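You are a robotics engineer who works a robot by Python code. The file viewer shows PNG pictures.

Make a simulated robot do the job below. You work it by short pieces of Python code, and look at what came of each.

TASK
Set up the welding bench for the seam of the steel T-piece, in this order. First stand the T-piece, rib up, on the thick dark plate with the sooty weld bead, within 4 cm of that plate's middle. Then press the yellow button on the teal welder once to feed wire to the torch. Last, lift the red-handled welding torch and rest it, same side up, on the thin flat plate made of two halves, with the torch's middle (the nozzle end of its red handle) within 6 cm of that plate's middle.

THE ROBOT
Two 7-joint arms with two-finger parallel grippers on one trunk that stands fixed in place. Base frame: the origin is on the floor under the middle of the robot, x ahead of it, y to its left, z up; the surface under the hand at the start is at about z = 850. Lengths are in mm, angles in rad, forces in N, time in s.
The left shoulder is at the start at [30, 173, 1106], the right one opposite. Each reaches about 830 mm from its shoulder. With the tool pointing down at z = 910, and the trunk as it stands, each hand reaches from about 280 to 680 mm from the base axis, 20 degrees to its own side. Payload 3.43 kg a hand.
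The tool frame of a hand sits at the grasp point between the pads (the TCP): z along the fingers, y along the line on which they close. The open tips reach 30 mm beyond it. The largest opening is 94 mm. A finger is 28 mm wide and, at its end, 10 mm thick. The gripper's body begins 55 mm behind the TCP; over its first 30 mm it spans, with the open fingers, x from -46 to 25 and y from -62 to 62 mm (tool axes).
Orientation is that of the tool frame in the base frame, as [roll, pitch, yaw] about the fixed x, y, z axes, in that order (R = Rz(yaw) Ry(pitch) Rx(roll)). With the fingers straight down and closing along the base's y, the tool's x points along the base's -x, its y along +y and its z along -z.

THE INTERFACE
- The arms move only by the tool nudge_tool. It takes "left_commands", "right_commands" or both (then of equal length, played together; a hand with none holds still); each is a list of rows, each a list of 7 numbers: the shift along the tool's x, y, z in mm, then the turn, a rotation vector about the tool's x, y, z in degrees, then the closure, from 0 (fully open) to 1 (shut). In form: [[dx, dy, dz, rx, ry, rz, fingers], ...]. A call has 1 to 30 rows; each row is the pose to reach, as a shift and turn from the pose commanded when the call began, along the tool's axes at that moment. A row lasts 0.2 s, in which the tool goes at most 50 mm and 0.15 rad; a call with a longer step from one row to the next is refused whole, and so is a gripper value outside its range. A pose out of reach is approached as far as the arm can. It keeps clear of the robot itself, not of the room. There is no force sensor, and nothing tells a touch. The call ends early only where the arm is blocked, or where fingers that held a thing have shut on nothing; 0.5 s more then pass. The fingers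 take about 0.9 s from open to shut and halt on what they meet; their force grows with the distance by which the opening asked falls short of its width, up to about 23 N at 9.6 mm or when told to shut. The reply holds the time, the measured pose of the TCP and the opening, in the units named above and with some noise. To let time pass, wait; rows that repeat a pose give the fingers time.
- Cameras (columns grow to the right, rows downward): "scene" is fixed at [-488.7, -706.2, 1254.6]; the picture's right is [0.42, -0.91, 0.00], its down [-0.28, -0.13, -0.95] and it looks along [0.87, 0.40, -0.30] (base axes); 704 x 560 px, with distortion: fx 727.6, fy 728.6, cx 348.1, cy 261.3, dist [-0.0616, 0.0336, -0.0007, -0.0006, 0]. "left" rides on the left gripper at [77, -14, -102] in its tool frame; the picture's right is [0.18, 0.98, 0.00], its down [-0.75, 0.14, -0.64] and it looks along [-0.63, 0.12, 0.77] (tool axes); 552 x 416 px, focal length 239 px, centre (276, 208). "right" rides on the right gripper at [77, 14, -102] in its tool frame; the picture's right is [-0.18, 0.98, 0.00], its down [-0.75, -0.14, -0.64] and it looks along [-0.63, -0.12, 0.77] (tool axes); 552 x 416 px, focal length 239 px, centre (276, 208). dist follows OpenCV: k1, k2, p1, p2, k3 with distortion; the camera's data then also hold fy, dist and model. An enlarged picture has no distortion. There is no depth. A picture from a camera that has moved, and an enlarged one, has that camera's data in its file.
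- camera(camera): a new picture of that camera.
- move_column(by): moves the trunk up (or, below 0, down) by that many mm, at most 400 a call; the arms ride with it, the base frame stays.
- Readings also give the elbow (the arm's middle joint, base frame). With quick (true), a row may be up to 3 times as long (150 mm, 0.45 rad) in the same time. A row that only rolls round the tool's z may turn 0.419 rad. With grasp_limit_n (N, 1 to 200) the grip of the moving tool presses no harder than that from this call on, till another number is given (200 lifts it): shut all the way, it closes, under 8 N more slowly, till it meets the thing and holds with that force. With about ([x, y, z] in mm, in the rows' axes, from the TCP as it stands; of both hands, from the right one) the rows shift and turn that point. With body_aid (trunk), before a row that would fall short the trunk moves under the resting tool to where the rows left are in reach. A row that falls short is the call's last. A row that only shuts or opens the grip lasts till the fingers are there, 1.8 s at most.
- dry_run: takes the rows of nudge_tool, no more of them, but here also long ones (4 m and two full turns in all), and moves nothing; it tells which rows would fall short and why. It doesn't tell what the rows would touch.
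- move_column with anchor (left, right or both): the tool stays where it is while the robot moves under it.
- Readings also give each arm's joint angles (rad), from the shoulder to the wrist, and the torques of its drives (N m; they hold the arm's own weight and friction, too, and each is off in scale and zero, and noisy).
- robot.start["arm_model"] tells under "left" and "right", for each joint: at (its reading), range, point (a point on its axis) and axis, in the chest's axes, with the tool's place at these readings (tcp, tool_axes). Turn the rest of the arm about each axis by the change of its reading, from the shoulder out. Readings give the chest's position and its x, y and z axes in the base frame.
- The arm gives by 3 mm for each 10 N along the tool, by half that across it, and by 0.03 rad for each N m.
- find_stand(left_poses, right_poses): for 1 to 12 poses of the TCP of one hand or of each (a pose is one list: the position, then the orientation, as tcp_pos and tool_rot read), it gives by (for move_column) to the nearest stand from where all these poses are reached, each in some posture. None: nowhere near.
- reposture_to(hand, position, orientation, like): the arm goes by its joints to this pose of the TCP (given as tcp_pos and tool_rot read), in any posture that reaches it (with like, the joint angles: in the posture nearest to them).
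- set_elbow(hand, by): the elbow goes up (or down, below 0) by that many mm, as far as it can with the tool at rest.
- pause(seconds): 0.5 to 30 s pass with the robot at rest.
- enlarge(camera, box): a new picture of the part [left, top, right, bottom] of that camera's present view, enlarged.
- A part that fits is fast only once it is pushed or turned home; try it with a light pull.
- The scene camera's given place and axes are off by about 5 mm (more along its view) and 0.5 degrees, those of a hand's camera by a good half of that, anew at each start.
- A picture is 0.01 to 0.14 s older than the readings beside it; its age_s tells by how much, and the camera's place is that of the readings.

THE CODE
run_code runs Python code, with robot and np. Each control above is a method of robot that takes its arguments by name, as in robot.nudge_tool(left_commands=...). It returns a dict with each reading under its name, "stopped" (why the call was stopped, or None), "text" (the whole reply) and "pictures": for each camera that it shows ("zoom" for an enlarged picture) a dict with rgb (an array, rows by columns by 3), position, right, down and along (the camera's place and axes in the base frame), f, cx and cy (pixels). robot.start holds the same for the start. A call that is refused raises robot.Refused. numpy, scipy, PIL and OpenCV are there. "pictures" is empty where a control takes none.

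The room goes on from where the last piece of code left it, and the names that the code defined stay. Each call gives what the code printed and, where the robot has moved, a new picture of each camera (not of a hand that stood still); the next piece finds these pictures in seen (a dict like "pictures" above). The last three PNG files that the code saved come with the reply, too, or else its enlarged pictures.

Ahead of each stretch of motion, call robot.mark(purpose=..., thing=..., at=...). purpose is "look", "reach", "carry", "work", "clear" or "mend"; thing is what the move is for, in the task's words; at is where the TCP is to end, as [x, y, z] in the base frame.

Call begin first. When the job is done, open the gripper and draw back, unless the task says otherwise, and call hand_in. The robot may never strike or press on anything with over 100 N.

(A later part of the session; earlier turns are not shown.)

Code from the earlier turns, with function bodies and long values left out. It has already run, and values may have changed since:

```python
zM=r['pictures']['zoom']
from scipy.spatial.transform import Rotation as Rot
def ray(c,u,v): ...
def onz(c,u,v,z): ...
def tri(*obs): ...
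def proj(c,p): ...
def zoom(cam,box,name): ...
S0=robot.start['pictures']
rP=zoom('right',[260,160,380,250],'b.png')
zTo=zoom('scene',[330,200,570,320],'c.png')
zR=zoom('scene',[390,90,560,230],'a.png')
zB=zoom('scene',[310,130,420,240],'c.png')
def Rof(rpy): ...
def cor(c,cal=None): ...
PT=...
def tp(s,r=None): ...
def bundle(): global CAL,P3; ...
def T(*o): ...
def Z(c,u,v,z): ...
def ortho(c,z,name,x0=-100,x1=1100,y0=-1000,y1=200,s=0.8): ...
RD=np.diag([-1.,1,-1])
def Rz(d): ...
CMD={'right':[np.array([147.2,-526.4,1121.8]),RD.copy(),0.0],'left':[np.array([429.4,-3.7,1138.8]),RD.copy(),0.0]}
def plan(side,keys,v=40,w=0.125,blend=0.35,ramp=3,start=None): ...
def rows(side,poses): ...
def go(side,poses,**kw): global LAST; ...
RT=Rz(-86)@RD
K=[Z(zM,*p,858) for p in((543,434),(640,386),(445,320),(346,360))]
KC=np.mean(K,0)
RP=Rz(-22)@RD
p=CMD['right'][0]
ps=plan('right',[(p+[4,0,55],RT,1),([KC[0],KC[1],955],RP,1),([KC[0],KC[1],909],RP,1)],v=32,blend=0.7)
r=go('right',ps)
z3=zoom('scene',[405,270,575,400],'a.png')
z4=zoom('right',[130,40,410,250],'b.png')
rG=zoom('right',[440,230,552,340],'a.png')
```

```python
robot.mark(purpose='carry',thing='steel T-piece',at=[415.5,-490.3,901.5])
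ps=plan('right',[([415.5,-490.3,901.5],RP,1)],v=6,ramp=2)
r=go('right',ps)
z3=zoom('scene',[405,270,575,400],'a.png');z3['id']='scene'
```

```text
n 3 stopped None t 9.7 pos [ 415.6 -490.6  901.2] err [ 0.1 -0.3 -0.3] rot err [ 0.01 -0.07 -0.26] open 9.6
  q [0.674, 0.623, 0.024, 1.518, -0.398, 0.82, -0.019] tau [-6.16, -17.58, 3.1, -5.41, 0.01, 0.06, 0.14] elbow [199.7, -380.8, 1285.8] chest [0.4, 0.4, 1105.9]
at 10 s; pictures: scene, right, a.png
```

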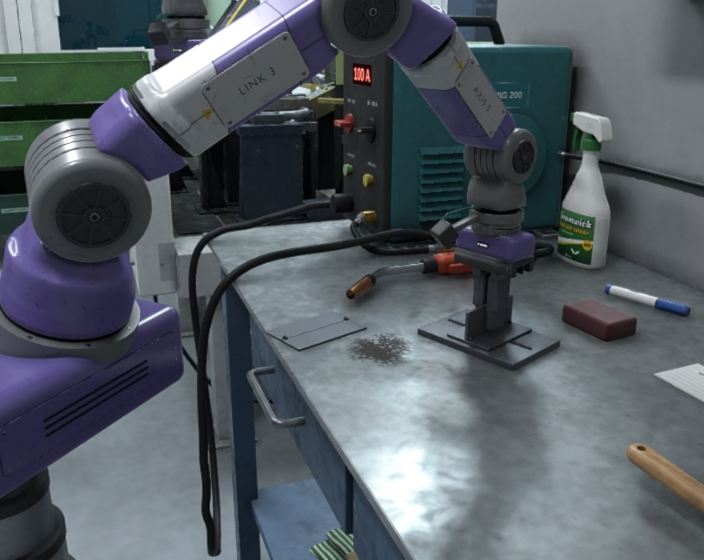

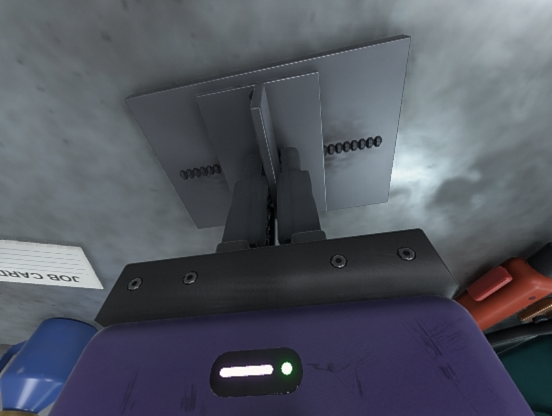

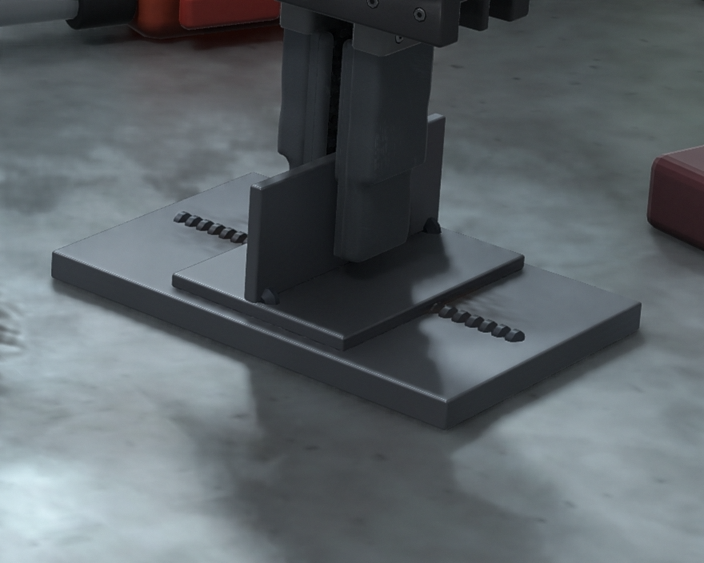

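```python
p=CMD['right'][0]
def Rtilt(yaw,tilt): # fingers lean toward azimuth yaw by tilt degrees from straight down
    return Rz(yaw)@Rot.from_euler('y',-tilt,degrees=True).as_matrix()@RD
robot.mark(purpose='clear',thing='steel T-piece',at=[445,-465,1005])
ps=[[p,RP,0.45]]+plan('right',[(p+[0,0,62],RP,0.35),([445,-465,1005],Rtilt(-28,8),0.25)],v=30,blend=0.4,ramp=2,start=[p,RP,0.45])
r=go('right',ps)
z3=zoom('scene',[405,270,575,400],'a.png');z3['id']='scene'
zW3=zoom('scene',[320,130,480,260],'b.png');zW3['id']='scene'
zW4=zoom('scene',[320,10,600,260],'c.png');zW4['id']='scene'
for z in(850,860,870): print(z,Z(zB,243,437,z),Z(zB,378,532,z))
o,d=ray(cor(zB),352,258)
for x in(700,740,780,820): print((o+d*(x-o[0])/d[0]).round())
U=np.array([1,-1,0])/2**.5;V=np.array([1,1,0])/2**.5
for tl in(30,35,38,40,45):
    G=np.array([716,-401.5,866.]);R=Rtilt(-45,tl)
    print(tl,robot.dry_run(right_commands=rows('right',[[G-R[:,2]*23+[-20,20,70],R,.25],[G-R[:,2]*23,R,.25]]))['text'])
```

```text
n 6 stopped None t 12.3 pos [ 442.6 -465.8 1004.1] err [-2.4 -0.8 -0.9] rot err [-0.06  0.07 -0.01] open 71.3
  q [0.545, 0.417, 0.019, 1.571, -0.394, 0.866, 0.154] tau [-5.03, -14.26, 3.16, -5.44, -0.05, -0.13, 0.03] elbow [168.2, -349.1, 1342.0] chest [0.2, 0.7, 1105.9]
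850 [954.8 -14.1 850. ] [ 837. -131.  850.]
860 [919.2 -31.1 860. ] [ 804.2 -145.1  860. ]
870 [883.5 -48.1 870. ] [ 771.4 -159.3  870. ]
[ 700. -179.  992.]
[ 740. -161.  983.]
[ 780. -144.  974.]
[ 820. -126.  965.]
30 every row is in reach
35 every row is in reach
38 every row is in reach
40 every row is in reach
45 every row is in reach
at 12 s; pictures: scene, right, a.png, b.png, c.png
```

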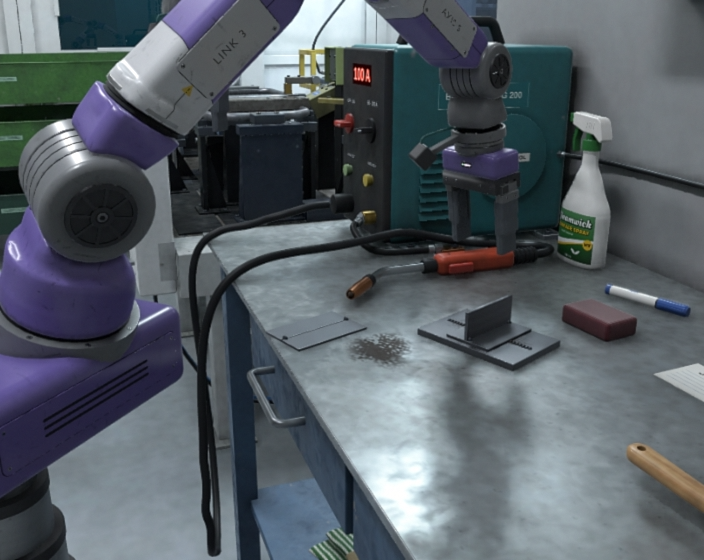

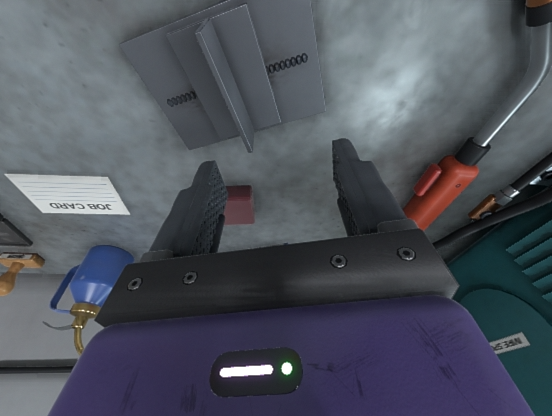

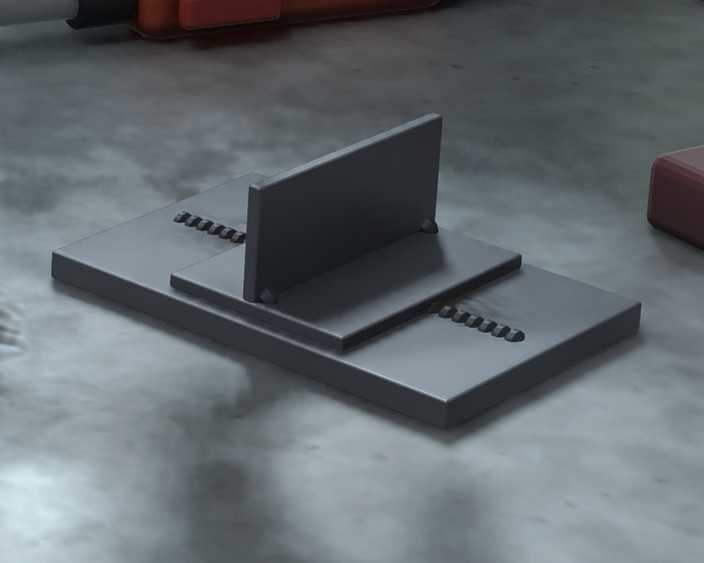

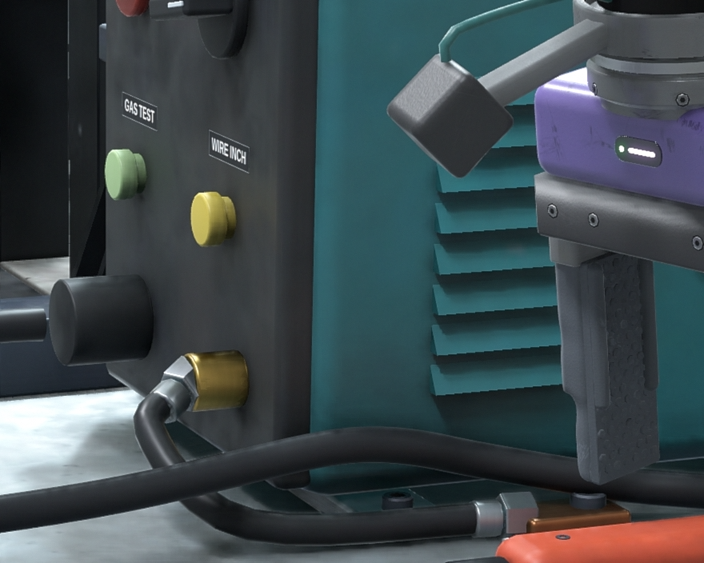

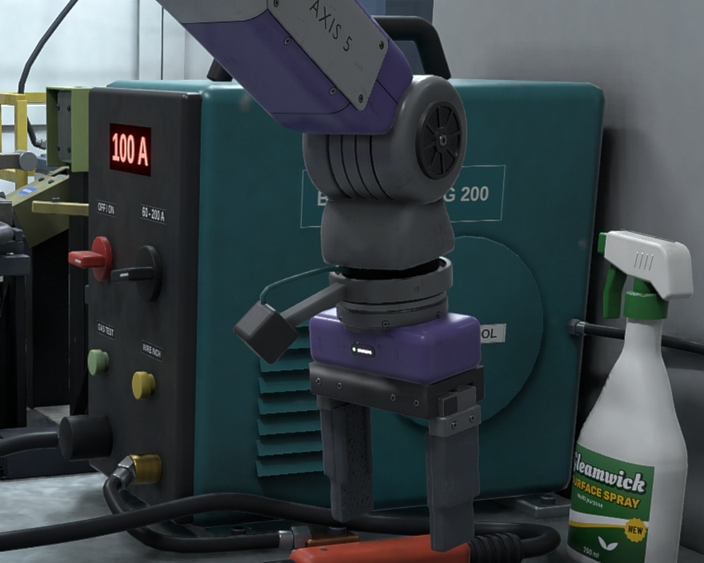

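```python
rW=zoom('right',[452,150,552,360],'a.png');rW['id']='right'
rG2=zoom('right',[392,120,552,260],'b.png');rG2['id']='right'
rK=zoom('right',[110,0,340,170],'c.png');rK['id']='right'
```

```text
at 12 s; pictures: a.png, b.png, c.png
```

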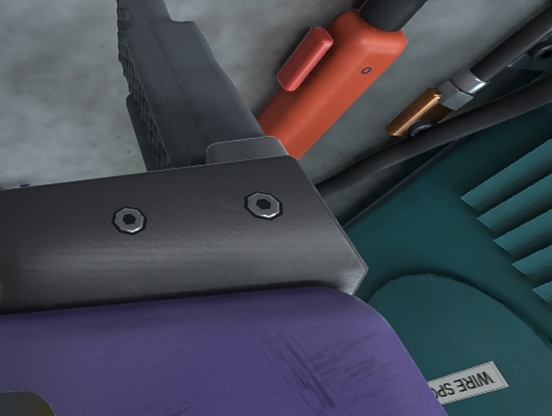

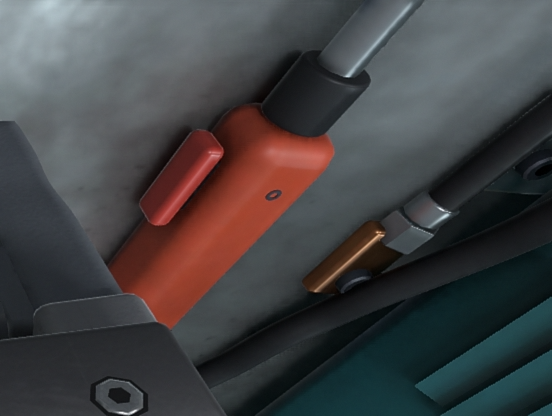

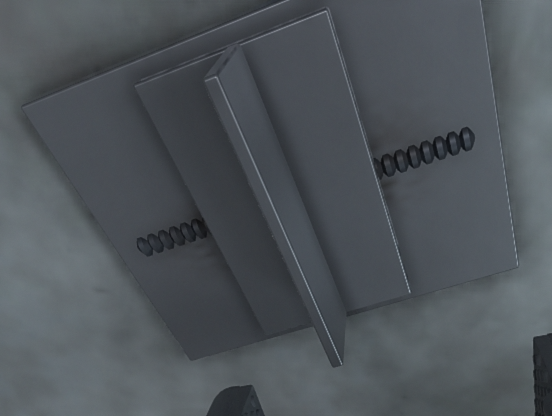

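```python
PT['sf']+=[(rG,453,243),(rG2,273,195)]
PT['K1'].append((rK,22,106));PT['K2'].append((rK,190,360));PT['K3']+=[(rK,518,266)]
PT['louv']=[(zTo,385,157),(rG2,415,386)]
PT['labB']=[(zR,408,297),(rW,493,361)];PT['labT']=[(zR,409,263),(rW,509,385)]
PT['bolt']=[(zW3,397,497),(rG2,541,169)]
PT['clampbolt']=[(zTo,365,237),(rG2,356,286)]
PT['Tr1']=[(z3,255,186),(rK,211,79)];PT['Tr2']=[(z3,438,114),(rK,338,366)]
bundle()
print('trigger top outer corners',T((zTo,354,297),(rG,370,172),(rG2,217,153)),T((zTo,417,292),(rG,246,251),(rG2,153,222)))
def onplane(c,u,v,p0,n):
    o,d=ray(cor(c),u,v);return o+d*((p0-o)@n)/(d@n)
def uv(p): return np.array([p@U,p@V,p[2]]).round(1)
for n in('sf','sr','louv','labB','labT','bolt','clampbolt'): print(n,uv(P3[n]))
```

```text
cal [-3.1  0.6 -8.7 -2.  -8.  -4.5 -0.3  0.4 -3.5 -3.9  5.  -4.4  0.5 -1.3
  3.1 -1.1 -1.  -1.7 13.1 29.9] rms 0.45
rib+ [  80.1 -465.3  893.3] [0.4, 0.3, 0.2]
rib- [  87.  -564.1  893.6] [0.4, 0.2, 0.2]
Tc [ 118.7 -561.9  853.5] [0.1, 0.3, 0.3]
tack+ [  75.9 -471.3  855.8] [0.0, 0.0]
tack- [  82.6 -558.9  855.5] [0.1, 0.1]
K1 [ 335.7 -544.4  857.6] [0.3, 0.2, 0.3, 0.2]
K2 [ 437.1 -585.2  857.6] [0.1, 0.6, 0.4, 0.3]
bead- [ 390.5 -554.2  858.6] [0.4, 0.5, 0.3]
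bead+ [ 442.1 -426.6  857.2] [0.2, 0.1, 0.2]
H1 [ 272.  -275.4  852.9] [0.1, 0.1]
H2 [ 306.9 -202.2  850.4] [0.3, 0.3]
Ht [ 292.9 -241.9  854.5] [0.7, 0.7]
H3 [ 414.4 -252.7  850.6] [0.3, 0.1, 0.4]
sf [ 667.4 -352.9  885.6] [0.6, 0.3, 0.7, 0.2]
sr [ 737.9 -424.1  884.8] [0.1, 0.1]
wire [ 443.8 -263.4  865.3] [0.4, 0.4]
Tc2 [  42.9 -467.7  853.1] [0.0, 0.0]
Tc3 [  50.2 -566.9  853.5] [0.6, 0.6]
K3 [ 496.6 -436.3  857.2] [0.9, 1.0, 0.7]
K4 [ 395.7 -395.   856.5] [0.2, 0.2]
Th1 [ 352.3 -505.9  869.6] [0.1, 0.1]
Th2 [ 378.6 -441.6  869. ] [0.1, 0.1]
louv [ 846.2 -321.6  904.9] [0.4, 0.4]
labB [ 888.9 -359.8 1007.6] [0.2, 0.2]
labT [ 885.9 -360.1 1024.2] [0.3, 0.3]
bolt [ 756.6 -250.   864.1] [0.1, 0.1]
clampbolt [ 811.9 -321.   858.3] [0.0, 0.0]
Tr1 [ 370.9 -471.9  903.2] [0.1, 0.1]
Tr2 [ 463.1 -509.1  902.7] [0.0, 0.0]
trigger top outer corners (array([ 644.5, -364.2,  872.2]), [1.3, 1.1, 0.7]) (array([ 670.3, -395.7,  872.4]), [0.8, 1.2, 0.5])
sf [721.4 222.4 885.6]
sr [821.7 221.9 884.8]
louv [825.7 370.9 904.9]
labB [ 883.   374.1 1007.6]
labT [ 881.   371.8 1024.2]
bolt [711.8 358.2 864.1]
clampbolt [801.1 347.1 858.3]
at 12 s; pictures: none, as the robot has not moved
```

```python
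def W(u,v,z): return U*u+V*v+np.array([0,0,z])
for v in(376,380):
    print(v,'front corner',uv(onplane(zW3,277,200,W(0,v,0),V)),'teal edge',uv(onplane(zW3,315,200,W(0,v,0),V)),'top',uv(onplane(zW4,190,93,W(0,v,0),V)),'rear',uv(onplane(zW4,604,88,W(0,v,0),V)))
for u in(650,660,670,680):
    f=lambda a,b,c=zW3:uv(onplane(c,a,b,W(u,0,0),U))
    print(u,'yellow',f(200,219),'ybase',f(229,217),'green',f(112,174),'farbottom',f(107,366),'sock',f(62,322),'black',f(113,274,zW4),'red',f(72,259,zW4))
B=W(655,450,974);print(B)
for tl in(90,80,70,60):
  for roll in(0,90,-90,180):
    R=Rtilt(-45,tl)@Rz(roll)
    t=B-R[:,2]*30
    print(tl,roll,robot.dry_run(left_commands=rows('left',[[t-U*90,R,1],[t+U*8,R,1]]))['text'])
```

```text
376 front corner [659.5 376.  996.7] teal edge [677.2 376.  995.5] top [ 667.  376. 1222.] rear [1055.7  376.  1223.4]
380 front corner [661.2 380.  995.8] teal edge [678.9 380.  994.7] top [ 668.7  380.  1221.8] rear [1058.7  380.  1223.3]
650 yellow [650.  442.2 976.4] ybase [650.  407.3 984. ] green [650.  559.8 976. ] farbottom [650.  567.  879.3] sock [650.  635.9 886.1] black [ 650.   503.1 1065. ] red [ 650.   615.1 1065. ]
660 yellow [660.  468.  970.9] ybase [660.  432.3 978.6] green [660.  587.9 970.4] farbottom [660.  595.2 871.8] sock [660.  665.6 878.7] black [ 660.   530.1 1061.2] red [ 660.   644.3 1061.2]
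670 yellow [670.  493.8 965.3] ybase [670.  457.4 973.1] green [670.  616.  964.8] farbottom [670.  623.5 864.2] sock [670.  695.2 871.3] black [ 670.   557.1 1057.3] red [ 670.   673.5 1057.4]
680 yellow [680.  519.6 959.7] ybase [680.  482.5 967.7] green [680.  644.1 959.2] farbottom [680.  651.7 856.7] sock [680.  724.8 864. ] black [ 680.   584.1 1053.5] red [ 680.   702.8 1053.6]
[ 781.35299321 -144.95689014  974.        ]
90 0 every row is in reach
90 90 every row is in reach
90 -90 every row is in reach
90 180 every row is in reach
80 0 every row is in reach
80 90 every row is in reach
80 -90 every row is in reach
80 180 every row is in reach
70 0 every row is in reach
70 90 left hand would fall short: row 2 (row 2: the arm is stretched; short by 5.0 mm and 0.0 rad; the last pose is in reach with the trunk moved by -50.0 mm; with body_aid the robot looks for a place from which the rows are in reach)
70 -90 every row is in reach
70 180 left hand would fall short: row 2 (row 2: the arm is stretched; short by 5.0 mm and 0.0 rad; the last pose is in reach with the trunk moved by -50.0 mm; with body_aid the robot looks for a place from which the rows are in reach)
60 0 left hand would fall short: row 2 (row 2: the arm is stretched; short by 17.0 mm and 0.0 rad; no clear posture reaches the last pose from here; with body_aid the robot looks for a place from which the rows are in reach)
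60 90 left hand would fall short: row 2 (row 2: the arm is stretched; short by 20.0 mm and 0.0 rad; no clear posture reaches the last pose from here; with body_aid the robot looks for a place from which the rows are in reach)
60 -90 left hand would fall short: row 2 (row 2: the arm is stretched; short by 17.0 mm and 0.0 rad; no clear posture reaches the last pose from here; with body_aid the robot looks for a place from which the rows are in reach)
60 180 left hand would fall short: row 2 (row 2: the arm is stretched; short by 20.0 mm and 0.0 rad; no clear posture reaches the last pose from here; with body_aid the robot looks for a place from which the rows are in reach)
at 12 s; pictures: scene
```

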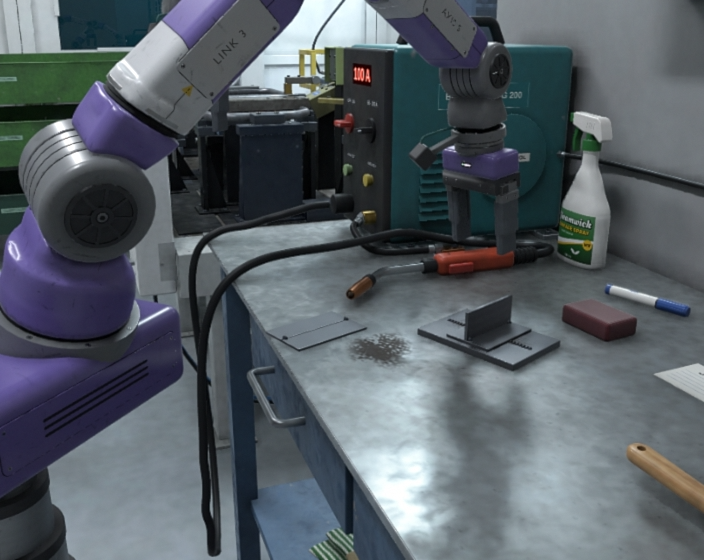

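```python
def curve_tri(cA,ptsA,cB,polyB):
    polyB=np.array(polyB,float);t=np.linspace(0,len(polyB)-1,300)
    Q=np.c_[np.interp(t,range(len(polyB)),polyB[:,0]),np.interp(t,range(len(polyB)),polyB[:,1])]
    a=cor(cA);b=cor(cB)
    for pa in ptsA:
        best=min((tri((a,*pa),(b,*q)) for q in Q),key=lambda x:x[1][0]);print(pa,best[0],uv(best[0]),best[1])
lead1=[(203,400),(203,340),(210,305),(228,279),(255,262),(300,251),(350,243),(385,235),(408,233),(450,239),(500,243),(545,246)]
lead2=[(197,330),(192,280),(197,250),(212,233),(250,222),(300,208),(330,203)]
curve_tri(S0['left'],[(205,156),(225,135),(250,105),(268,72),(75,241),(50,241)],S0['scene'],lead1)
curve_tri(S0['left'],[(275,238),(300,225),(325,208),(334,185)],S0['scene'],lead2)
curve_tri(rG2,[(215,372),(290,333),(380,292),(470,256),(540,228)],S0['scene'],lead1)
```

```text
(205, 156) [560.2 -98.9 881.5] [466.1 326.2 881.5] [0.3, 0.3]
(225, 135) [520.1 -69.1 877. ] [416.6 318.9 877. ] [0.2, 0.2]
(250, 105) [473.8 -36.7 857.9] [361.  309.1 857.9] [0.2, 0.2]
(268, 72) [432.4 -17.2 818.5] [317.9 293.6 818.5] [0.2, 0.2]
(75, 241) [ 852.5 -403.   861. ] [887.8 317.8 861. ] [0.2, 0.2]
(50, 241) [ 861.8 -459.   861.9] [933.9 284.8 861.9] [0.1, 0.1]
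(275, 238) [720.4  48.2 892.8] [475.3 543.5 892.8] [0.3, 0.3]
(300, 225) [687.   94.7 878.6] [418.8 552.7 878.6] [0.0, 0.0]
(325, 208) [648.2 139.7 858.8] [359.6 557.1 858.8] [0.1, 0.1]
(334, 185) [627.3 163.4 798.6] [328.  559.1 798.6] [0.1, 0.1]
(215, 372) [ 850.7 -399.9  861.2] [884.3 318.8 861.2] [0.4, 0.4]
(290, 333) [ 816.1 -358.3  869.6] [830.4 323.7 869.6] [0.2, 0.2]
(380, 292) [ 797.7 -316.7  873.1] [788.  340.1 873.1] [0.7, 0.7]
(470, 256) [ 786.1 -282.4  876.8] [755.5 356.2 876.8] [0.1, 0.1]
(540, 228) [ 776.8 -259.7  880. ] [732.9 365.6 880. ] [0.6, 0.6]
at 12 s; pictures: none, as the robot has not moved
```

```python
RB=Rtilt(-45,80)
B=W(647,435,975)
tB=B-RB[:,2]*30
ps=plan('left',[(tB-U*130+[0,0,25],Rtilt(-42,70),1),(tB-U*50,RB,1)],v=32,blend=0.9)
print(len(ps),robot.dry_run(left_commands=rows('left',ps+[[tB+U*10,RB,1]]))['text'])
zN0=zoom('scene',[330,265,390,313],'c.png');zN0['id']='scene'
robot.mark(purpose='reach',thing='yellow button on the teal welder',at=[float(a) for a in tB])
r=go('left',ps)
lB=zoom('left',[196,90,356,210],'a.png');lB['id']='left'
zB2=zoom('scene',[295,135,405,223],'b.png');zB2['id']='scene'
```

```text
16 every row is in reach
n 16 stopped None t 15.8 pos [708.6 -95.8 981.8] err [-0.2 -2.1  1.6] rot err [-0.09  0.27 -0.02] open 0.1
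  q [-0.009, 1.267, 0.286, 1.152, -1.107, -0.463, 0.26] tau [-6.62, -13.89, 4.19, -5.75, 0.24, -0.97, 0.09] elbow [348.9, 184.7, 1170.3] chest [0.3, 0.6, 1105.9]
at 16 s; pictures: scene, left, c.png, a.png, b.png
```

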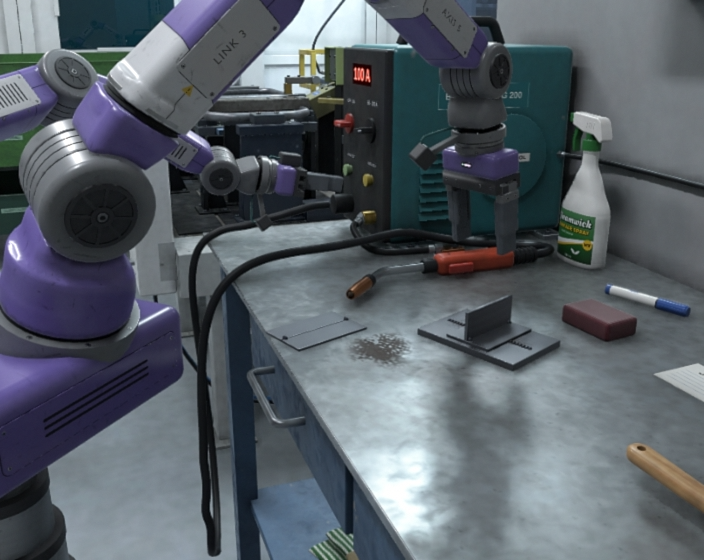

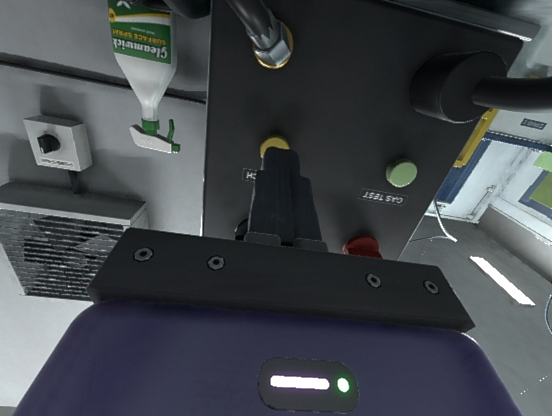

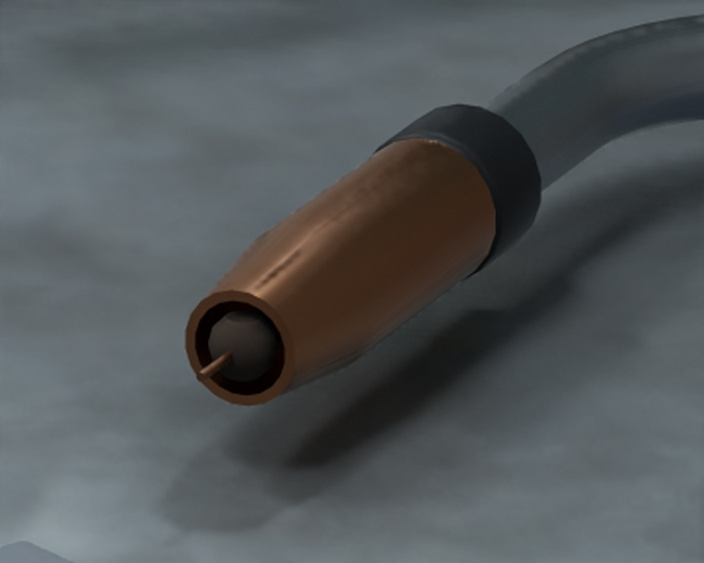

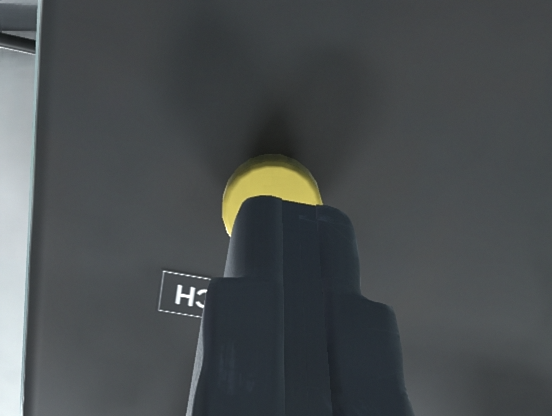

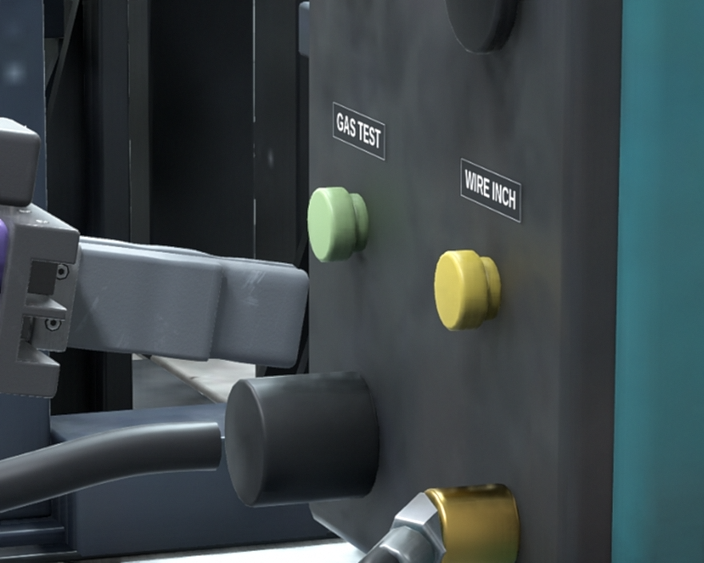

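```python
lB2=zoom('left',[340,140,440,215],'a.png');lB2['id']='left'
print('yellow',uv(T((lB,272,214),(zB2,447,291))[0]),T((lB,272,214),(zB2,447,291))[1])
print('label lower',uv(T((lB,163,270),(zB2,521,223))[0]),'upper',uv(T((lB,158,311),(zB2,521,184))[0]))
p,R=tp('left',LAST);print('tip',uv(p+R[:,2]*30))
for x in(-13,13):
    for y in(-10,0,10): print(x,y,proj(cor(zB2),p+R@[x,y,30]).round(),proj(cor(lB),p+R@[x,y,30]).round())
```

```text
yellow [646.8 435.2 977.9] [0.2, 0.2]
label lower [ 661.1  411.6 1001.7] upper [ 660.9  411.7 1013.3]
tip [598.3 433.3 976.5]
-13 -10 [316. 270.] [204. 334.]
-13 0 [304. 264.] [256. 342.]
-13 10 [293. 258.] [308. 351.]
13 -10 [301. 357.] [224. 209.]
13 0 [290. 350.] [282. 219.]
13 10 [279. 344.] [340. 229.]
at 16 s; pictures: a.png
```

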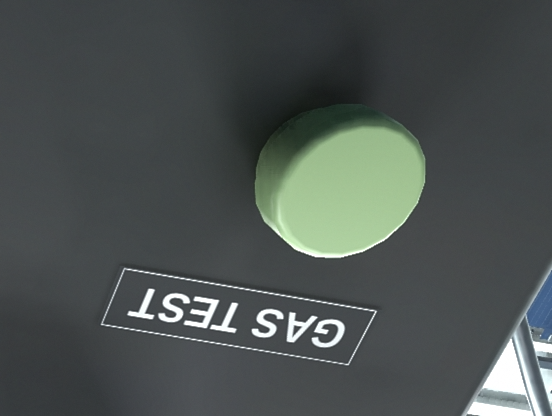

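```python
tP=W(653.5,435.2,975)-RB[:,2]*30
robot.mark(purpose='work',thing='yellow button on the teal welder',at=[float(a) for a in tP])
p0=CMD['left'][0]
ps=[[p0+(tP-p0)*f,RB,1] for f in(0.15,0.4,0.62,0.78,0.88,0.95,1.0)]
r=go('left',ps)
p,R=tp('left',r);print('tip',uv(p+R[:,2]*30))
zB3=zoom('scene',[295,135,405,223],'b.png')
zN1=zoom('scene',[330,265,390,313],'c.png')
```

```text
n 7 stopped None t 17.5 pos [ 745.5 -130.6  980.5] err [-3.4  2.9  0.3] rot err [-0.06  0.16 -0.32] open 0.1
  q [-0.124, 1.459, 0.232, 0.74, -1.461, -0.393, 0.717] tau [-7.83, -15.54, 3.87, -10.91, 0.73, -0.59, 0.15] elbow [351.4, 128.1, 1122.0] chest [-1.3, 1.1, 1104.9]
tip [649.  434.6 975.3]
at 17 s; pictures: scene, left, b.png, c.png
```

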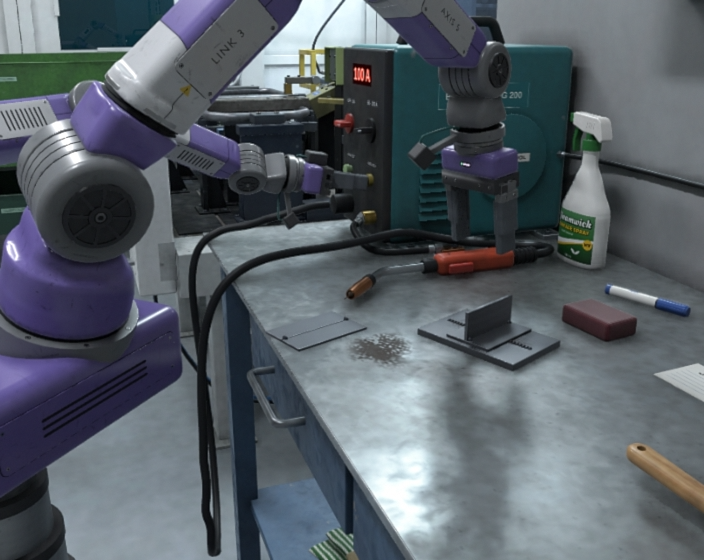

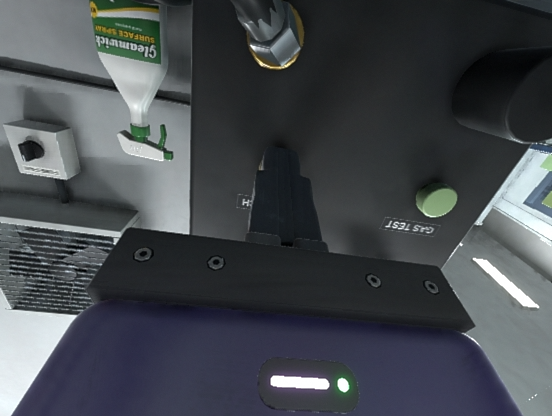

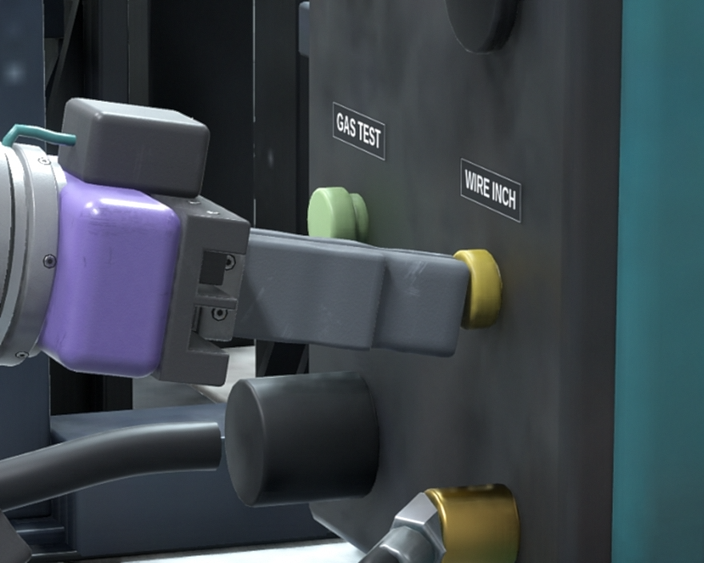

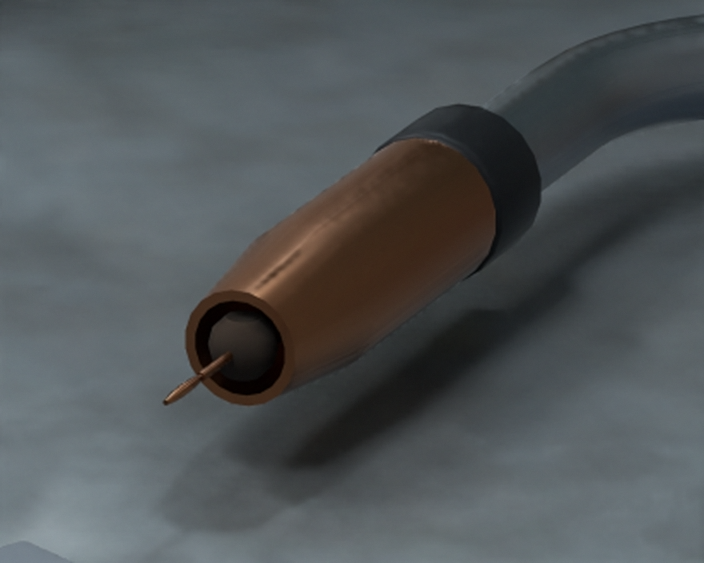

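```python
pe=W(450,450,1090)
ps=plan('left',[(tP-U*80,RB,1),(pe,Rtilt(-45,72),1)],v=35,blend=0.7)
print(robot.dry_run(left_commands=rows('left',ps))['text'])
robot.mark(purpose='clear',thing='yellow button on the teal welder',at=[float(a) for a in pe])
r=go('left',ps)
zB4=zoom('scene',[295,135,405,223],'b.png')
zN2=zoom('scene',[330,265,390,313],'c.png')
```

```text
every row is in reach
n 9 stopped None t 19.7 pos [ 6.3530e+02 -1.0000e-01  1.0891e+03] err [-1.1 -0.1 -0.9] rot err [-0.14 -0.3   0.  ] open 0.1
  q [0.173, 0.75, 0.396, 1.662, -1.236, -0.311, 0.403] tau [-5.01, -10.83, 5.01, -6.52, 0.12, -0.84, 0.15] elbow [270.3, 269.3, 1295.4] chest [-0.1, -0.2, 1105.5]
at 20 s; pictures: scene, left, b.png, c.png
```

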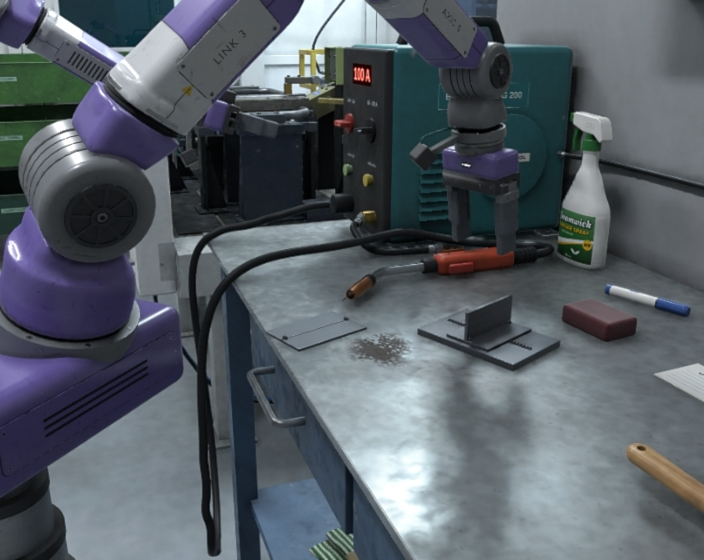

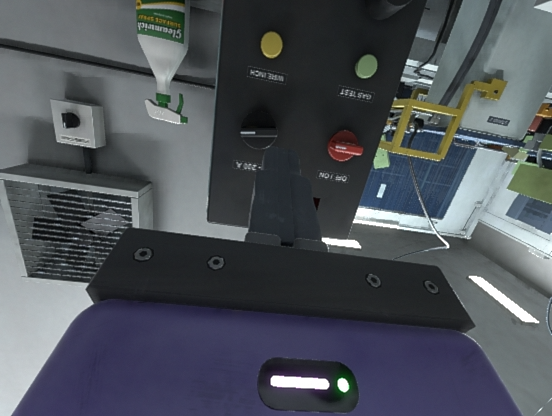

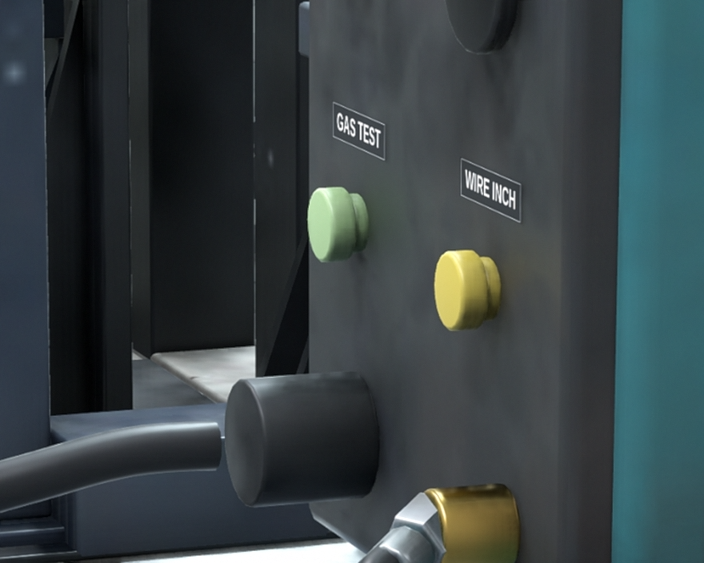

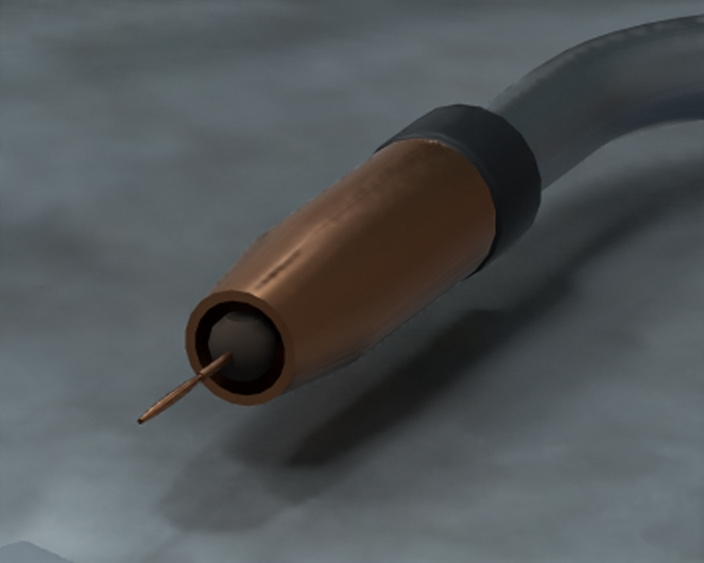

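```python
RG=Rtilt(-45,32)
tG=W(773,222,885.5)
ps=plan('right',[(tG-U*25+[0,0,58],RG,0.15)],v=32)
HC=np.mean([Z(zM,*p,852) for p in((103,402),(34,367),(170,325),(241,357))],0);print(HC)
for yaw in(-25,0,15):
    d=Rz(yaw)[:,0];tE=np.r_[(HC+d*60)[:2],888.5]
    print(yaw,robot.dry_run(right_commands=rows('right',ps+[[tG,RG,.15],[tG-U*20+[0,0,50],RG,.15],[tE+[0,0,60],Rtilt(yaw,32),.15],[tE,Rtilt(yaw,32),.15]]))['text'])
robot.mark(purpose='reach',thing='red-handled welding torch',at=[float(a) for a in tG])
r=go('right',ps)
rG3=zoom('right',[166,10,386,176],'a.png');rG3['id']='right'
zG=zoom('scene',[410,180,560,300],'b.png');zG['id']='scene'
```

```text
[ 342.175 -264.75   852.   ]
-25 every row is in reach
0 every row is in reach
15 every row is in reach
n 11 stopped None t 22.3 pos [ 686.5 -370.8  942.2] err [ 0.6  1.1 -1.3] rot err [ 0.18 -0.06 -0.07] open 79.3
  q [0.099, 1.079, -0.222, 0.864, -0.656, 0.745, 0.955] tau [-8.76, -19.67, 0.33, -6.02, -0.68, -0.42, 0.13] elbow [327.6, -250.7, 1210.3] chest [0.3, -0.2, 1106.8]
at 22 s; pictures: scene, right, a.png, b.png
```

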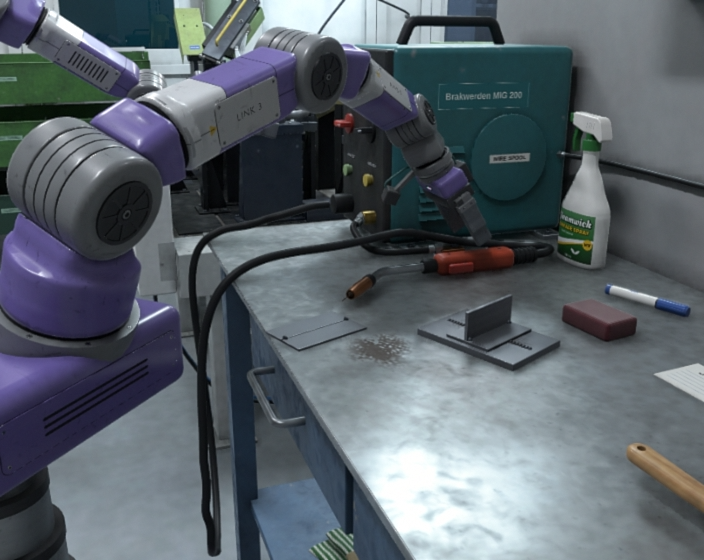

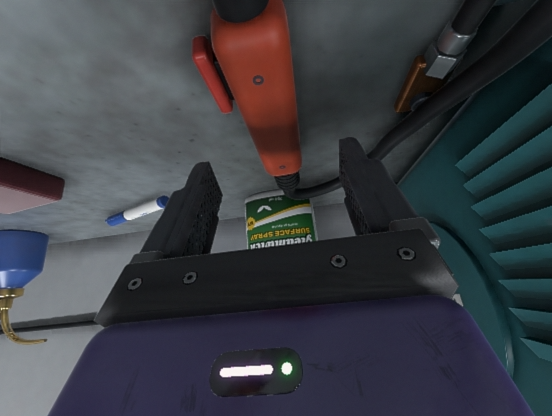

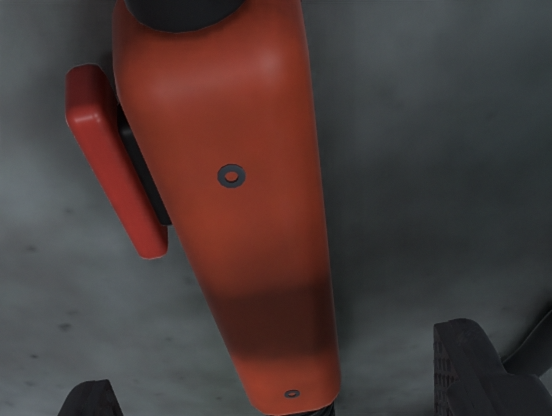

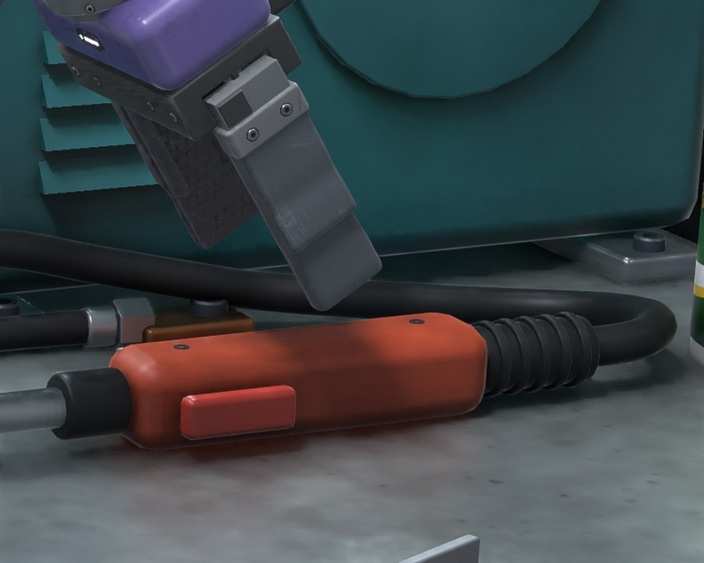

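```python
for n,a,b in(('sf',(181,347),(231,176)),('sr',(416,322),(292,394)),('trig rear',(294,389),(145,257)),('trig front',(191,400),(78,118))):
    p,e=T((zG,*a),(rG3,*b));print(n,uv(p),e)
print('sides',[uv(Z(rG3,*q,879)) for q in((145,160),(205,300),(319,160),(333,300))])
print('front end',uv(onplane(zG,128,390,W(0,212,0),V)),'rear',uv(onplane(zG,487,360,W(0,210,0),V)),'bottom',uv(onplane(zG,350,426,W(0,207,0),V)))
p,R=tp('right',LAST)
print('finger now',[proj(cor(zG),p+R@[x,-49,30]).round() for x in(13,-13)])
print('finger at grasp',[proj(cor(zG),tG+RG@[x,-28,z]).round() for z in(0,30) for x in(13,-13)])
```

```text
sf [723.4 223.5 884.5] [1.3, 1.3]
sr [823.4 223.2 884.7] [1.5, 1.5]
trig rear [754.5 193.2 873.7] [0.9, 0.9]
trig front [712.8 194.6 873.3] [0.8, 0.8]
sides [array([721.8, 205.5, 879. ]), array([771.4, 205.1, 879. ]), array([730.9, 242.3, 879. ]), array([782.2, 242.1, 879. ])]
front end [695.3 212.  873.2] rear [846.8 210.  869.6] bottom [786.8 207.  850.6]
finger now [array([322., 308.]), array([378., 266.])]
finger at grasp [array([313., 372.]), array([368., 330.]), array([347., 433.]), array([401., 391.])]
at 22 s; pictures: none, as the robot has not moved
```

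```python
tG=W(772,223.2,886.5)
robot.mark(purpose='reach',thing='red-handled welding torch',at=[float(a) for a in tG])
ps=plan('right',[(tG,RG,0.25)],v=22,ramp=2)
ps.append([tG,RG,1.0])
r=go('right',ps)
rG4=zoom('right',[126,20,426,246],'a.png');rG4['id']='right'
zG2=zoom('scene',[410,180,560,300],'b.png');zG2['id']='scene'
```

```text
n 5 stopped None t 24.6 pos [ 704.5 -387.5  885.5] err [ 0.8  0.6 -1. ] rot err [ 0.05  0.23 -0.26] open 42.3
  q [0.188, 1.295, -0.187, 0.572, -0.62, 0.784, 0.866] tau [-8.73, -20.08, 0.04, -6.17, -0.63, -0.51, 0.22] elbow [342.7, -255.7, 1134.1] chest [0.2, -0.2, 1106.8]
at 25 s; pictures: scene, right, a.png, b.png
```

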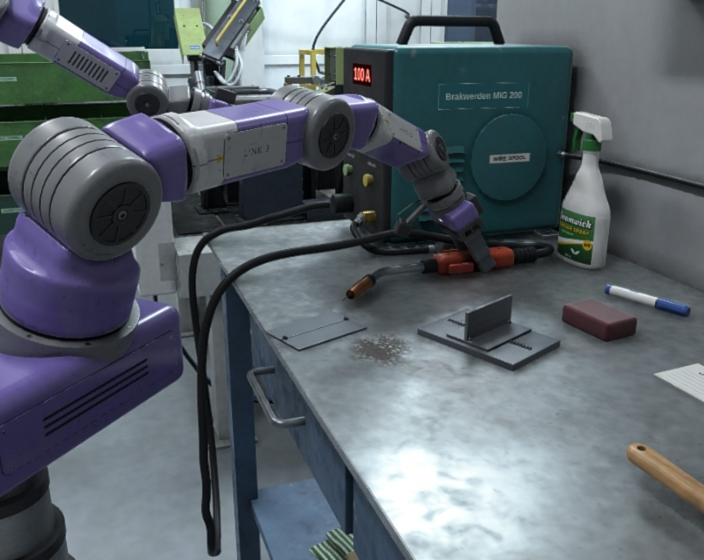

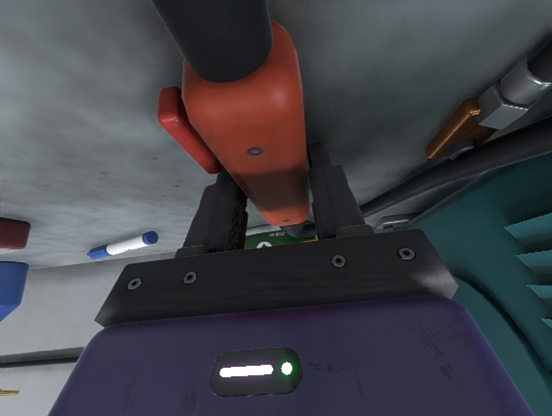

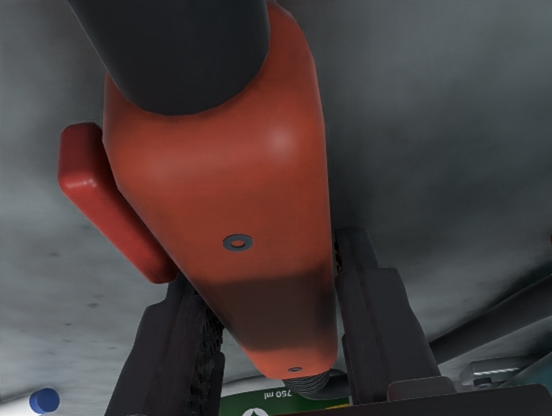

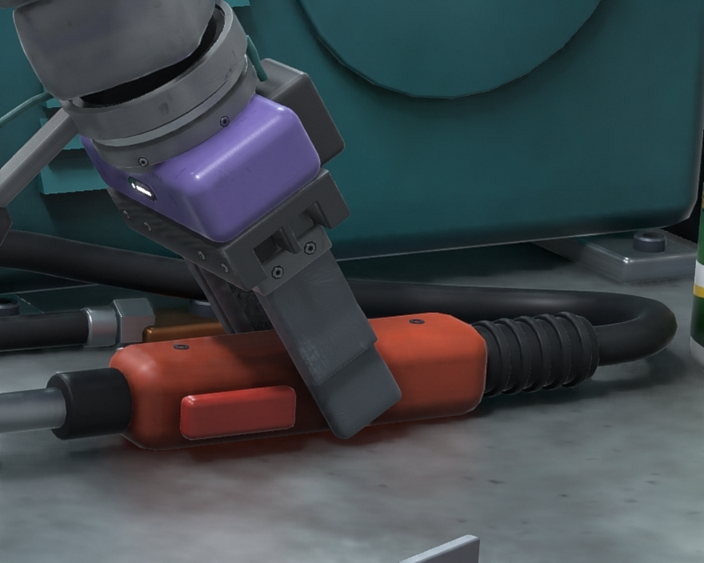

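```python
robot.mark(purpose='carry',thing='red-handled welding torch',at=[402,-265,889])
ps=plan('right',[(tG-U*15+[0,0,42],RG,1)],v=14,ramp=2)
r=go('right',ps)
rG5=zoom('right',[126,20,426,246],'a.png');rG5['id']='right'
zG3=zoom('scene',[320,160,580,340],'b.png');zG3['id']='scene'
```

```text
n 5 stopped None t 26.0 pos [ 694.5 -377.4  927.6] err [ 1.4  0.1 -0.9] rot err [-0.03  0.08 -0.17] open 42.3
  q [0.124, 1.141, -0.218, 0.775, -0.634, 0.757, 0.92] tau [-11.11, -24.74, 0.13, -9.11, -1.3, -0.9, 0.17] elbow [333.3, -251.3, 1186.6] chest [0.8, -0.5, 1106.8]
at 26 s; pictures: scene, right, a.png, b.png
```

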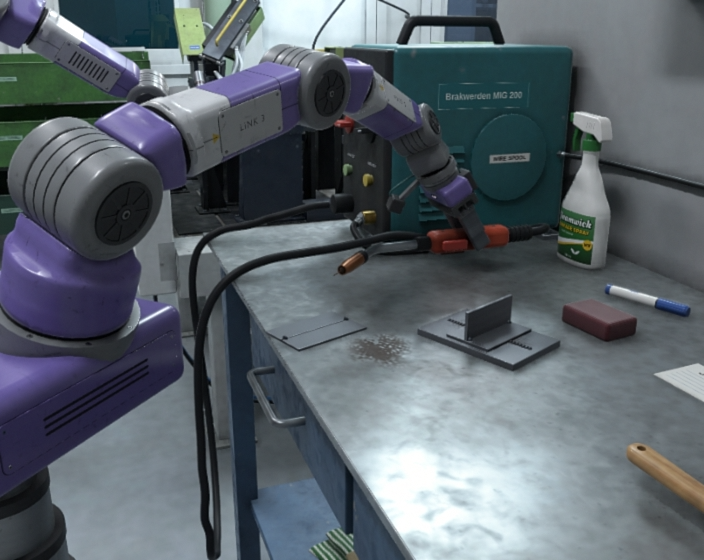

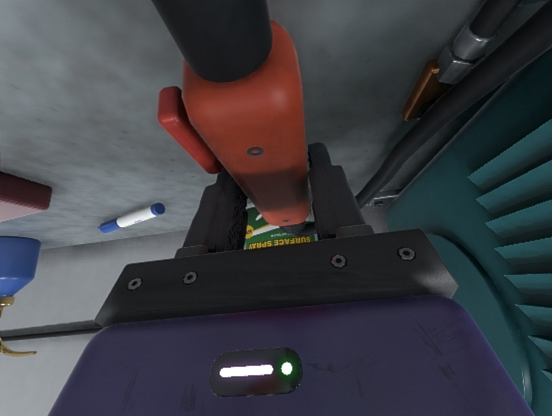

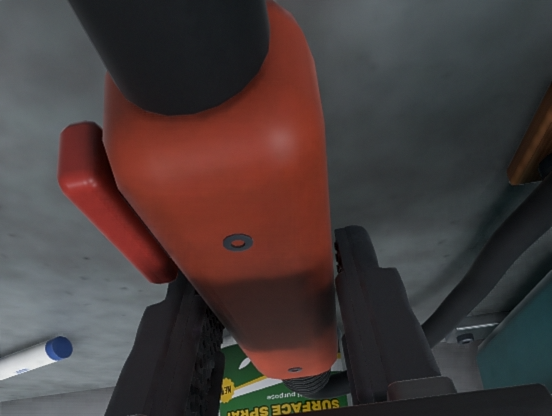

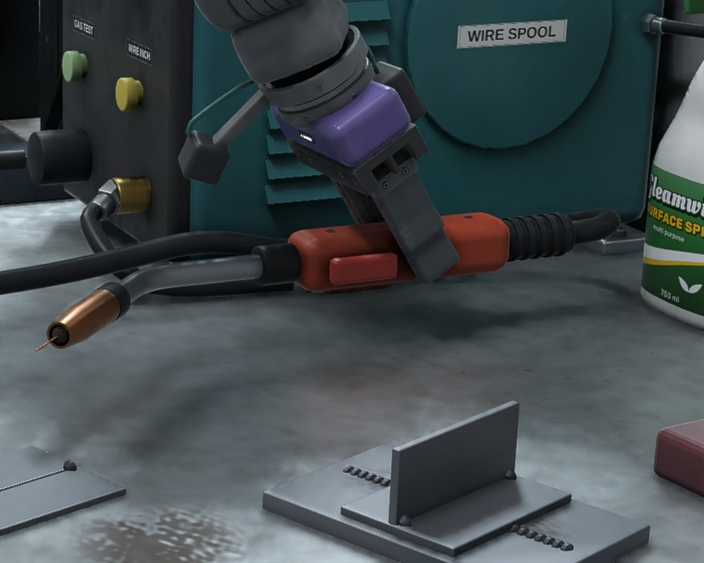

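```python
yaw=5;RE=Rtilt(yaw,32);A=Rz(yaw)
M=HC+A@[-25,4,0]
tE=np.r_[(M+A@[76,0,0])[:2],889]
print(M,tE)
ps=plan('right',[(tE+[0,0,55],RE,1),(tE+[0,0,12],RE,1)],v=24,w=0.07,blend=0.8)
print(len(ps),robot.dry_run(right_commands=rows('right',ps+[[tE,RE,1]]))['text'])
robot.mark(purpose='carry',thing='red-handled welding torch',at=[float(a) for a in tE])
r=go('right',ps)
rG6=zoom('right',[126,20,426,246],'a.png');rG6['id']='right'
zG4=zoom('scene',[220,240,460,430],'b.png');zG4['id']='scene'
```

```text
[ 316.92150958 -262.94411478  852.        ] [ 392.63230663 -256.32027833  889.        ]
17 every row is in reach
n 17 stopped None t 29.9 pos [ 391.3 -256.5  902.1] err [-1.3 -0.2  1.1] rot err [ 0.05  0.26 -0.05] open 42.3
  q [-0.576, 0.747, -1.087, 2.471, -0.874, -0.641, 0.595] tau [-6.02, -9.08, -3.26, -3.15, 0.74, -0.88, 0.18] elbow [239.6, -158.7, 1351.7] chest [0.4, -0.8, 1105.9]
at 30 s; pictures: scene, right, a.png, b.png
```

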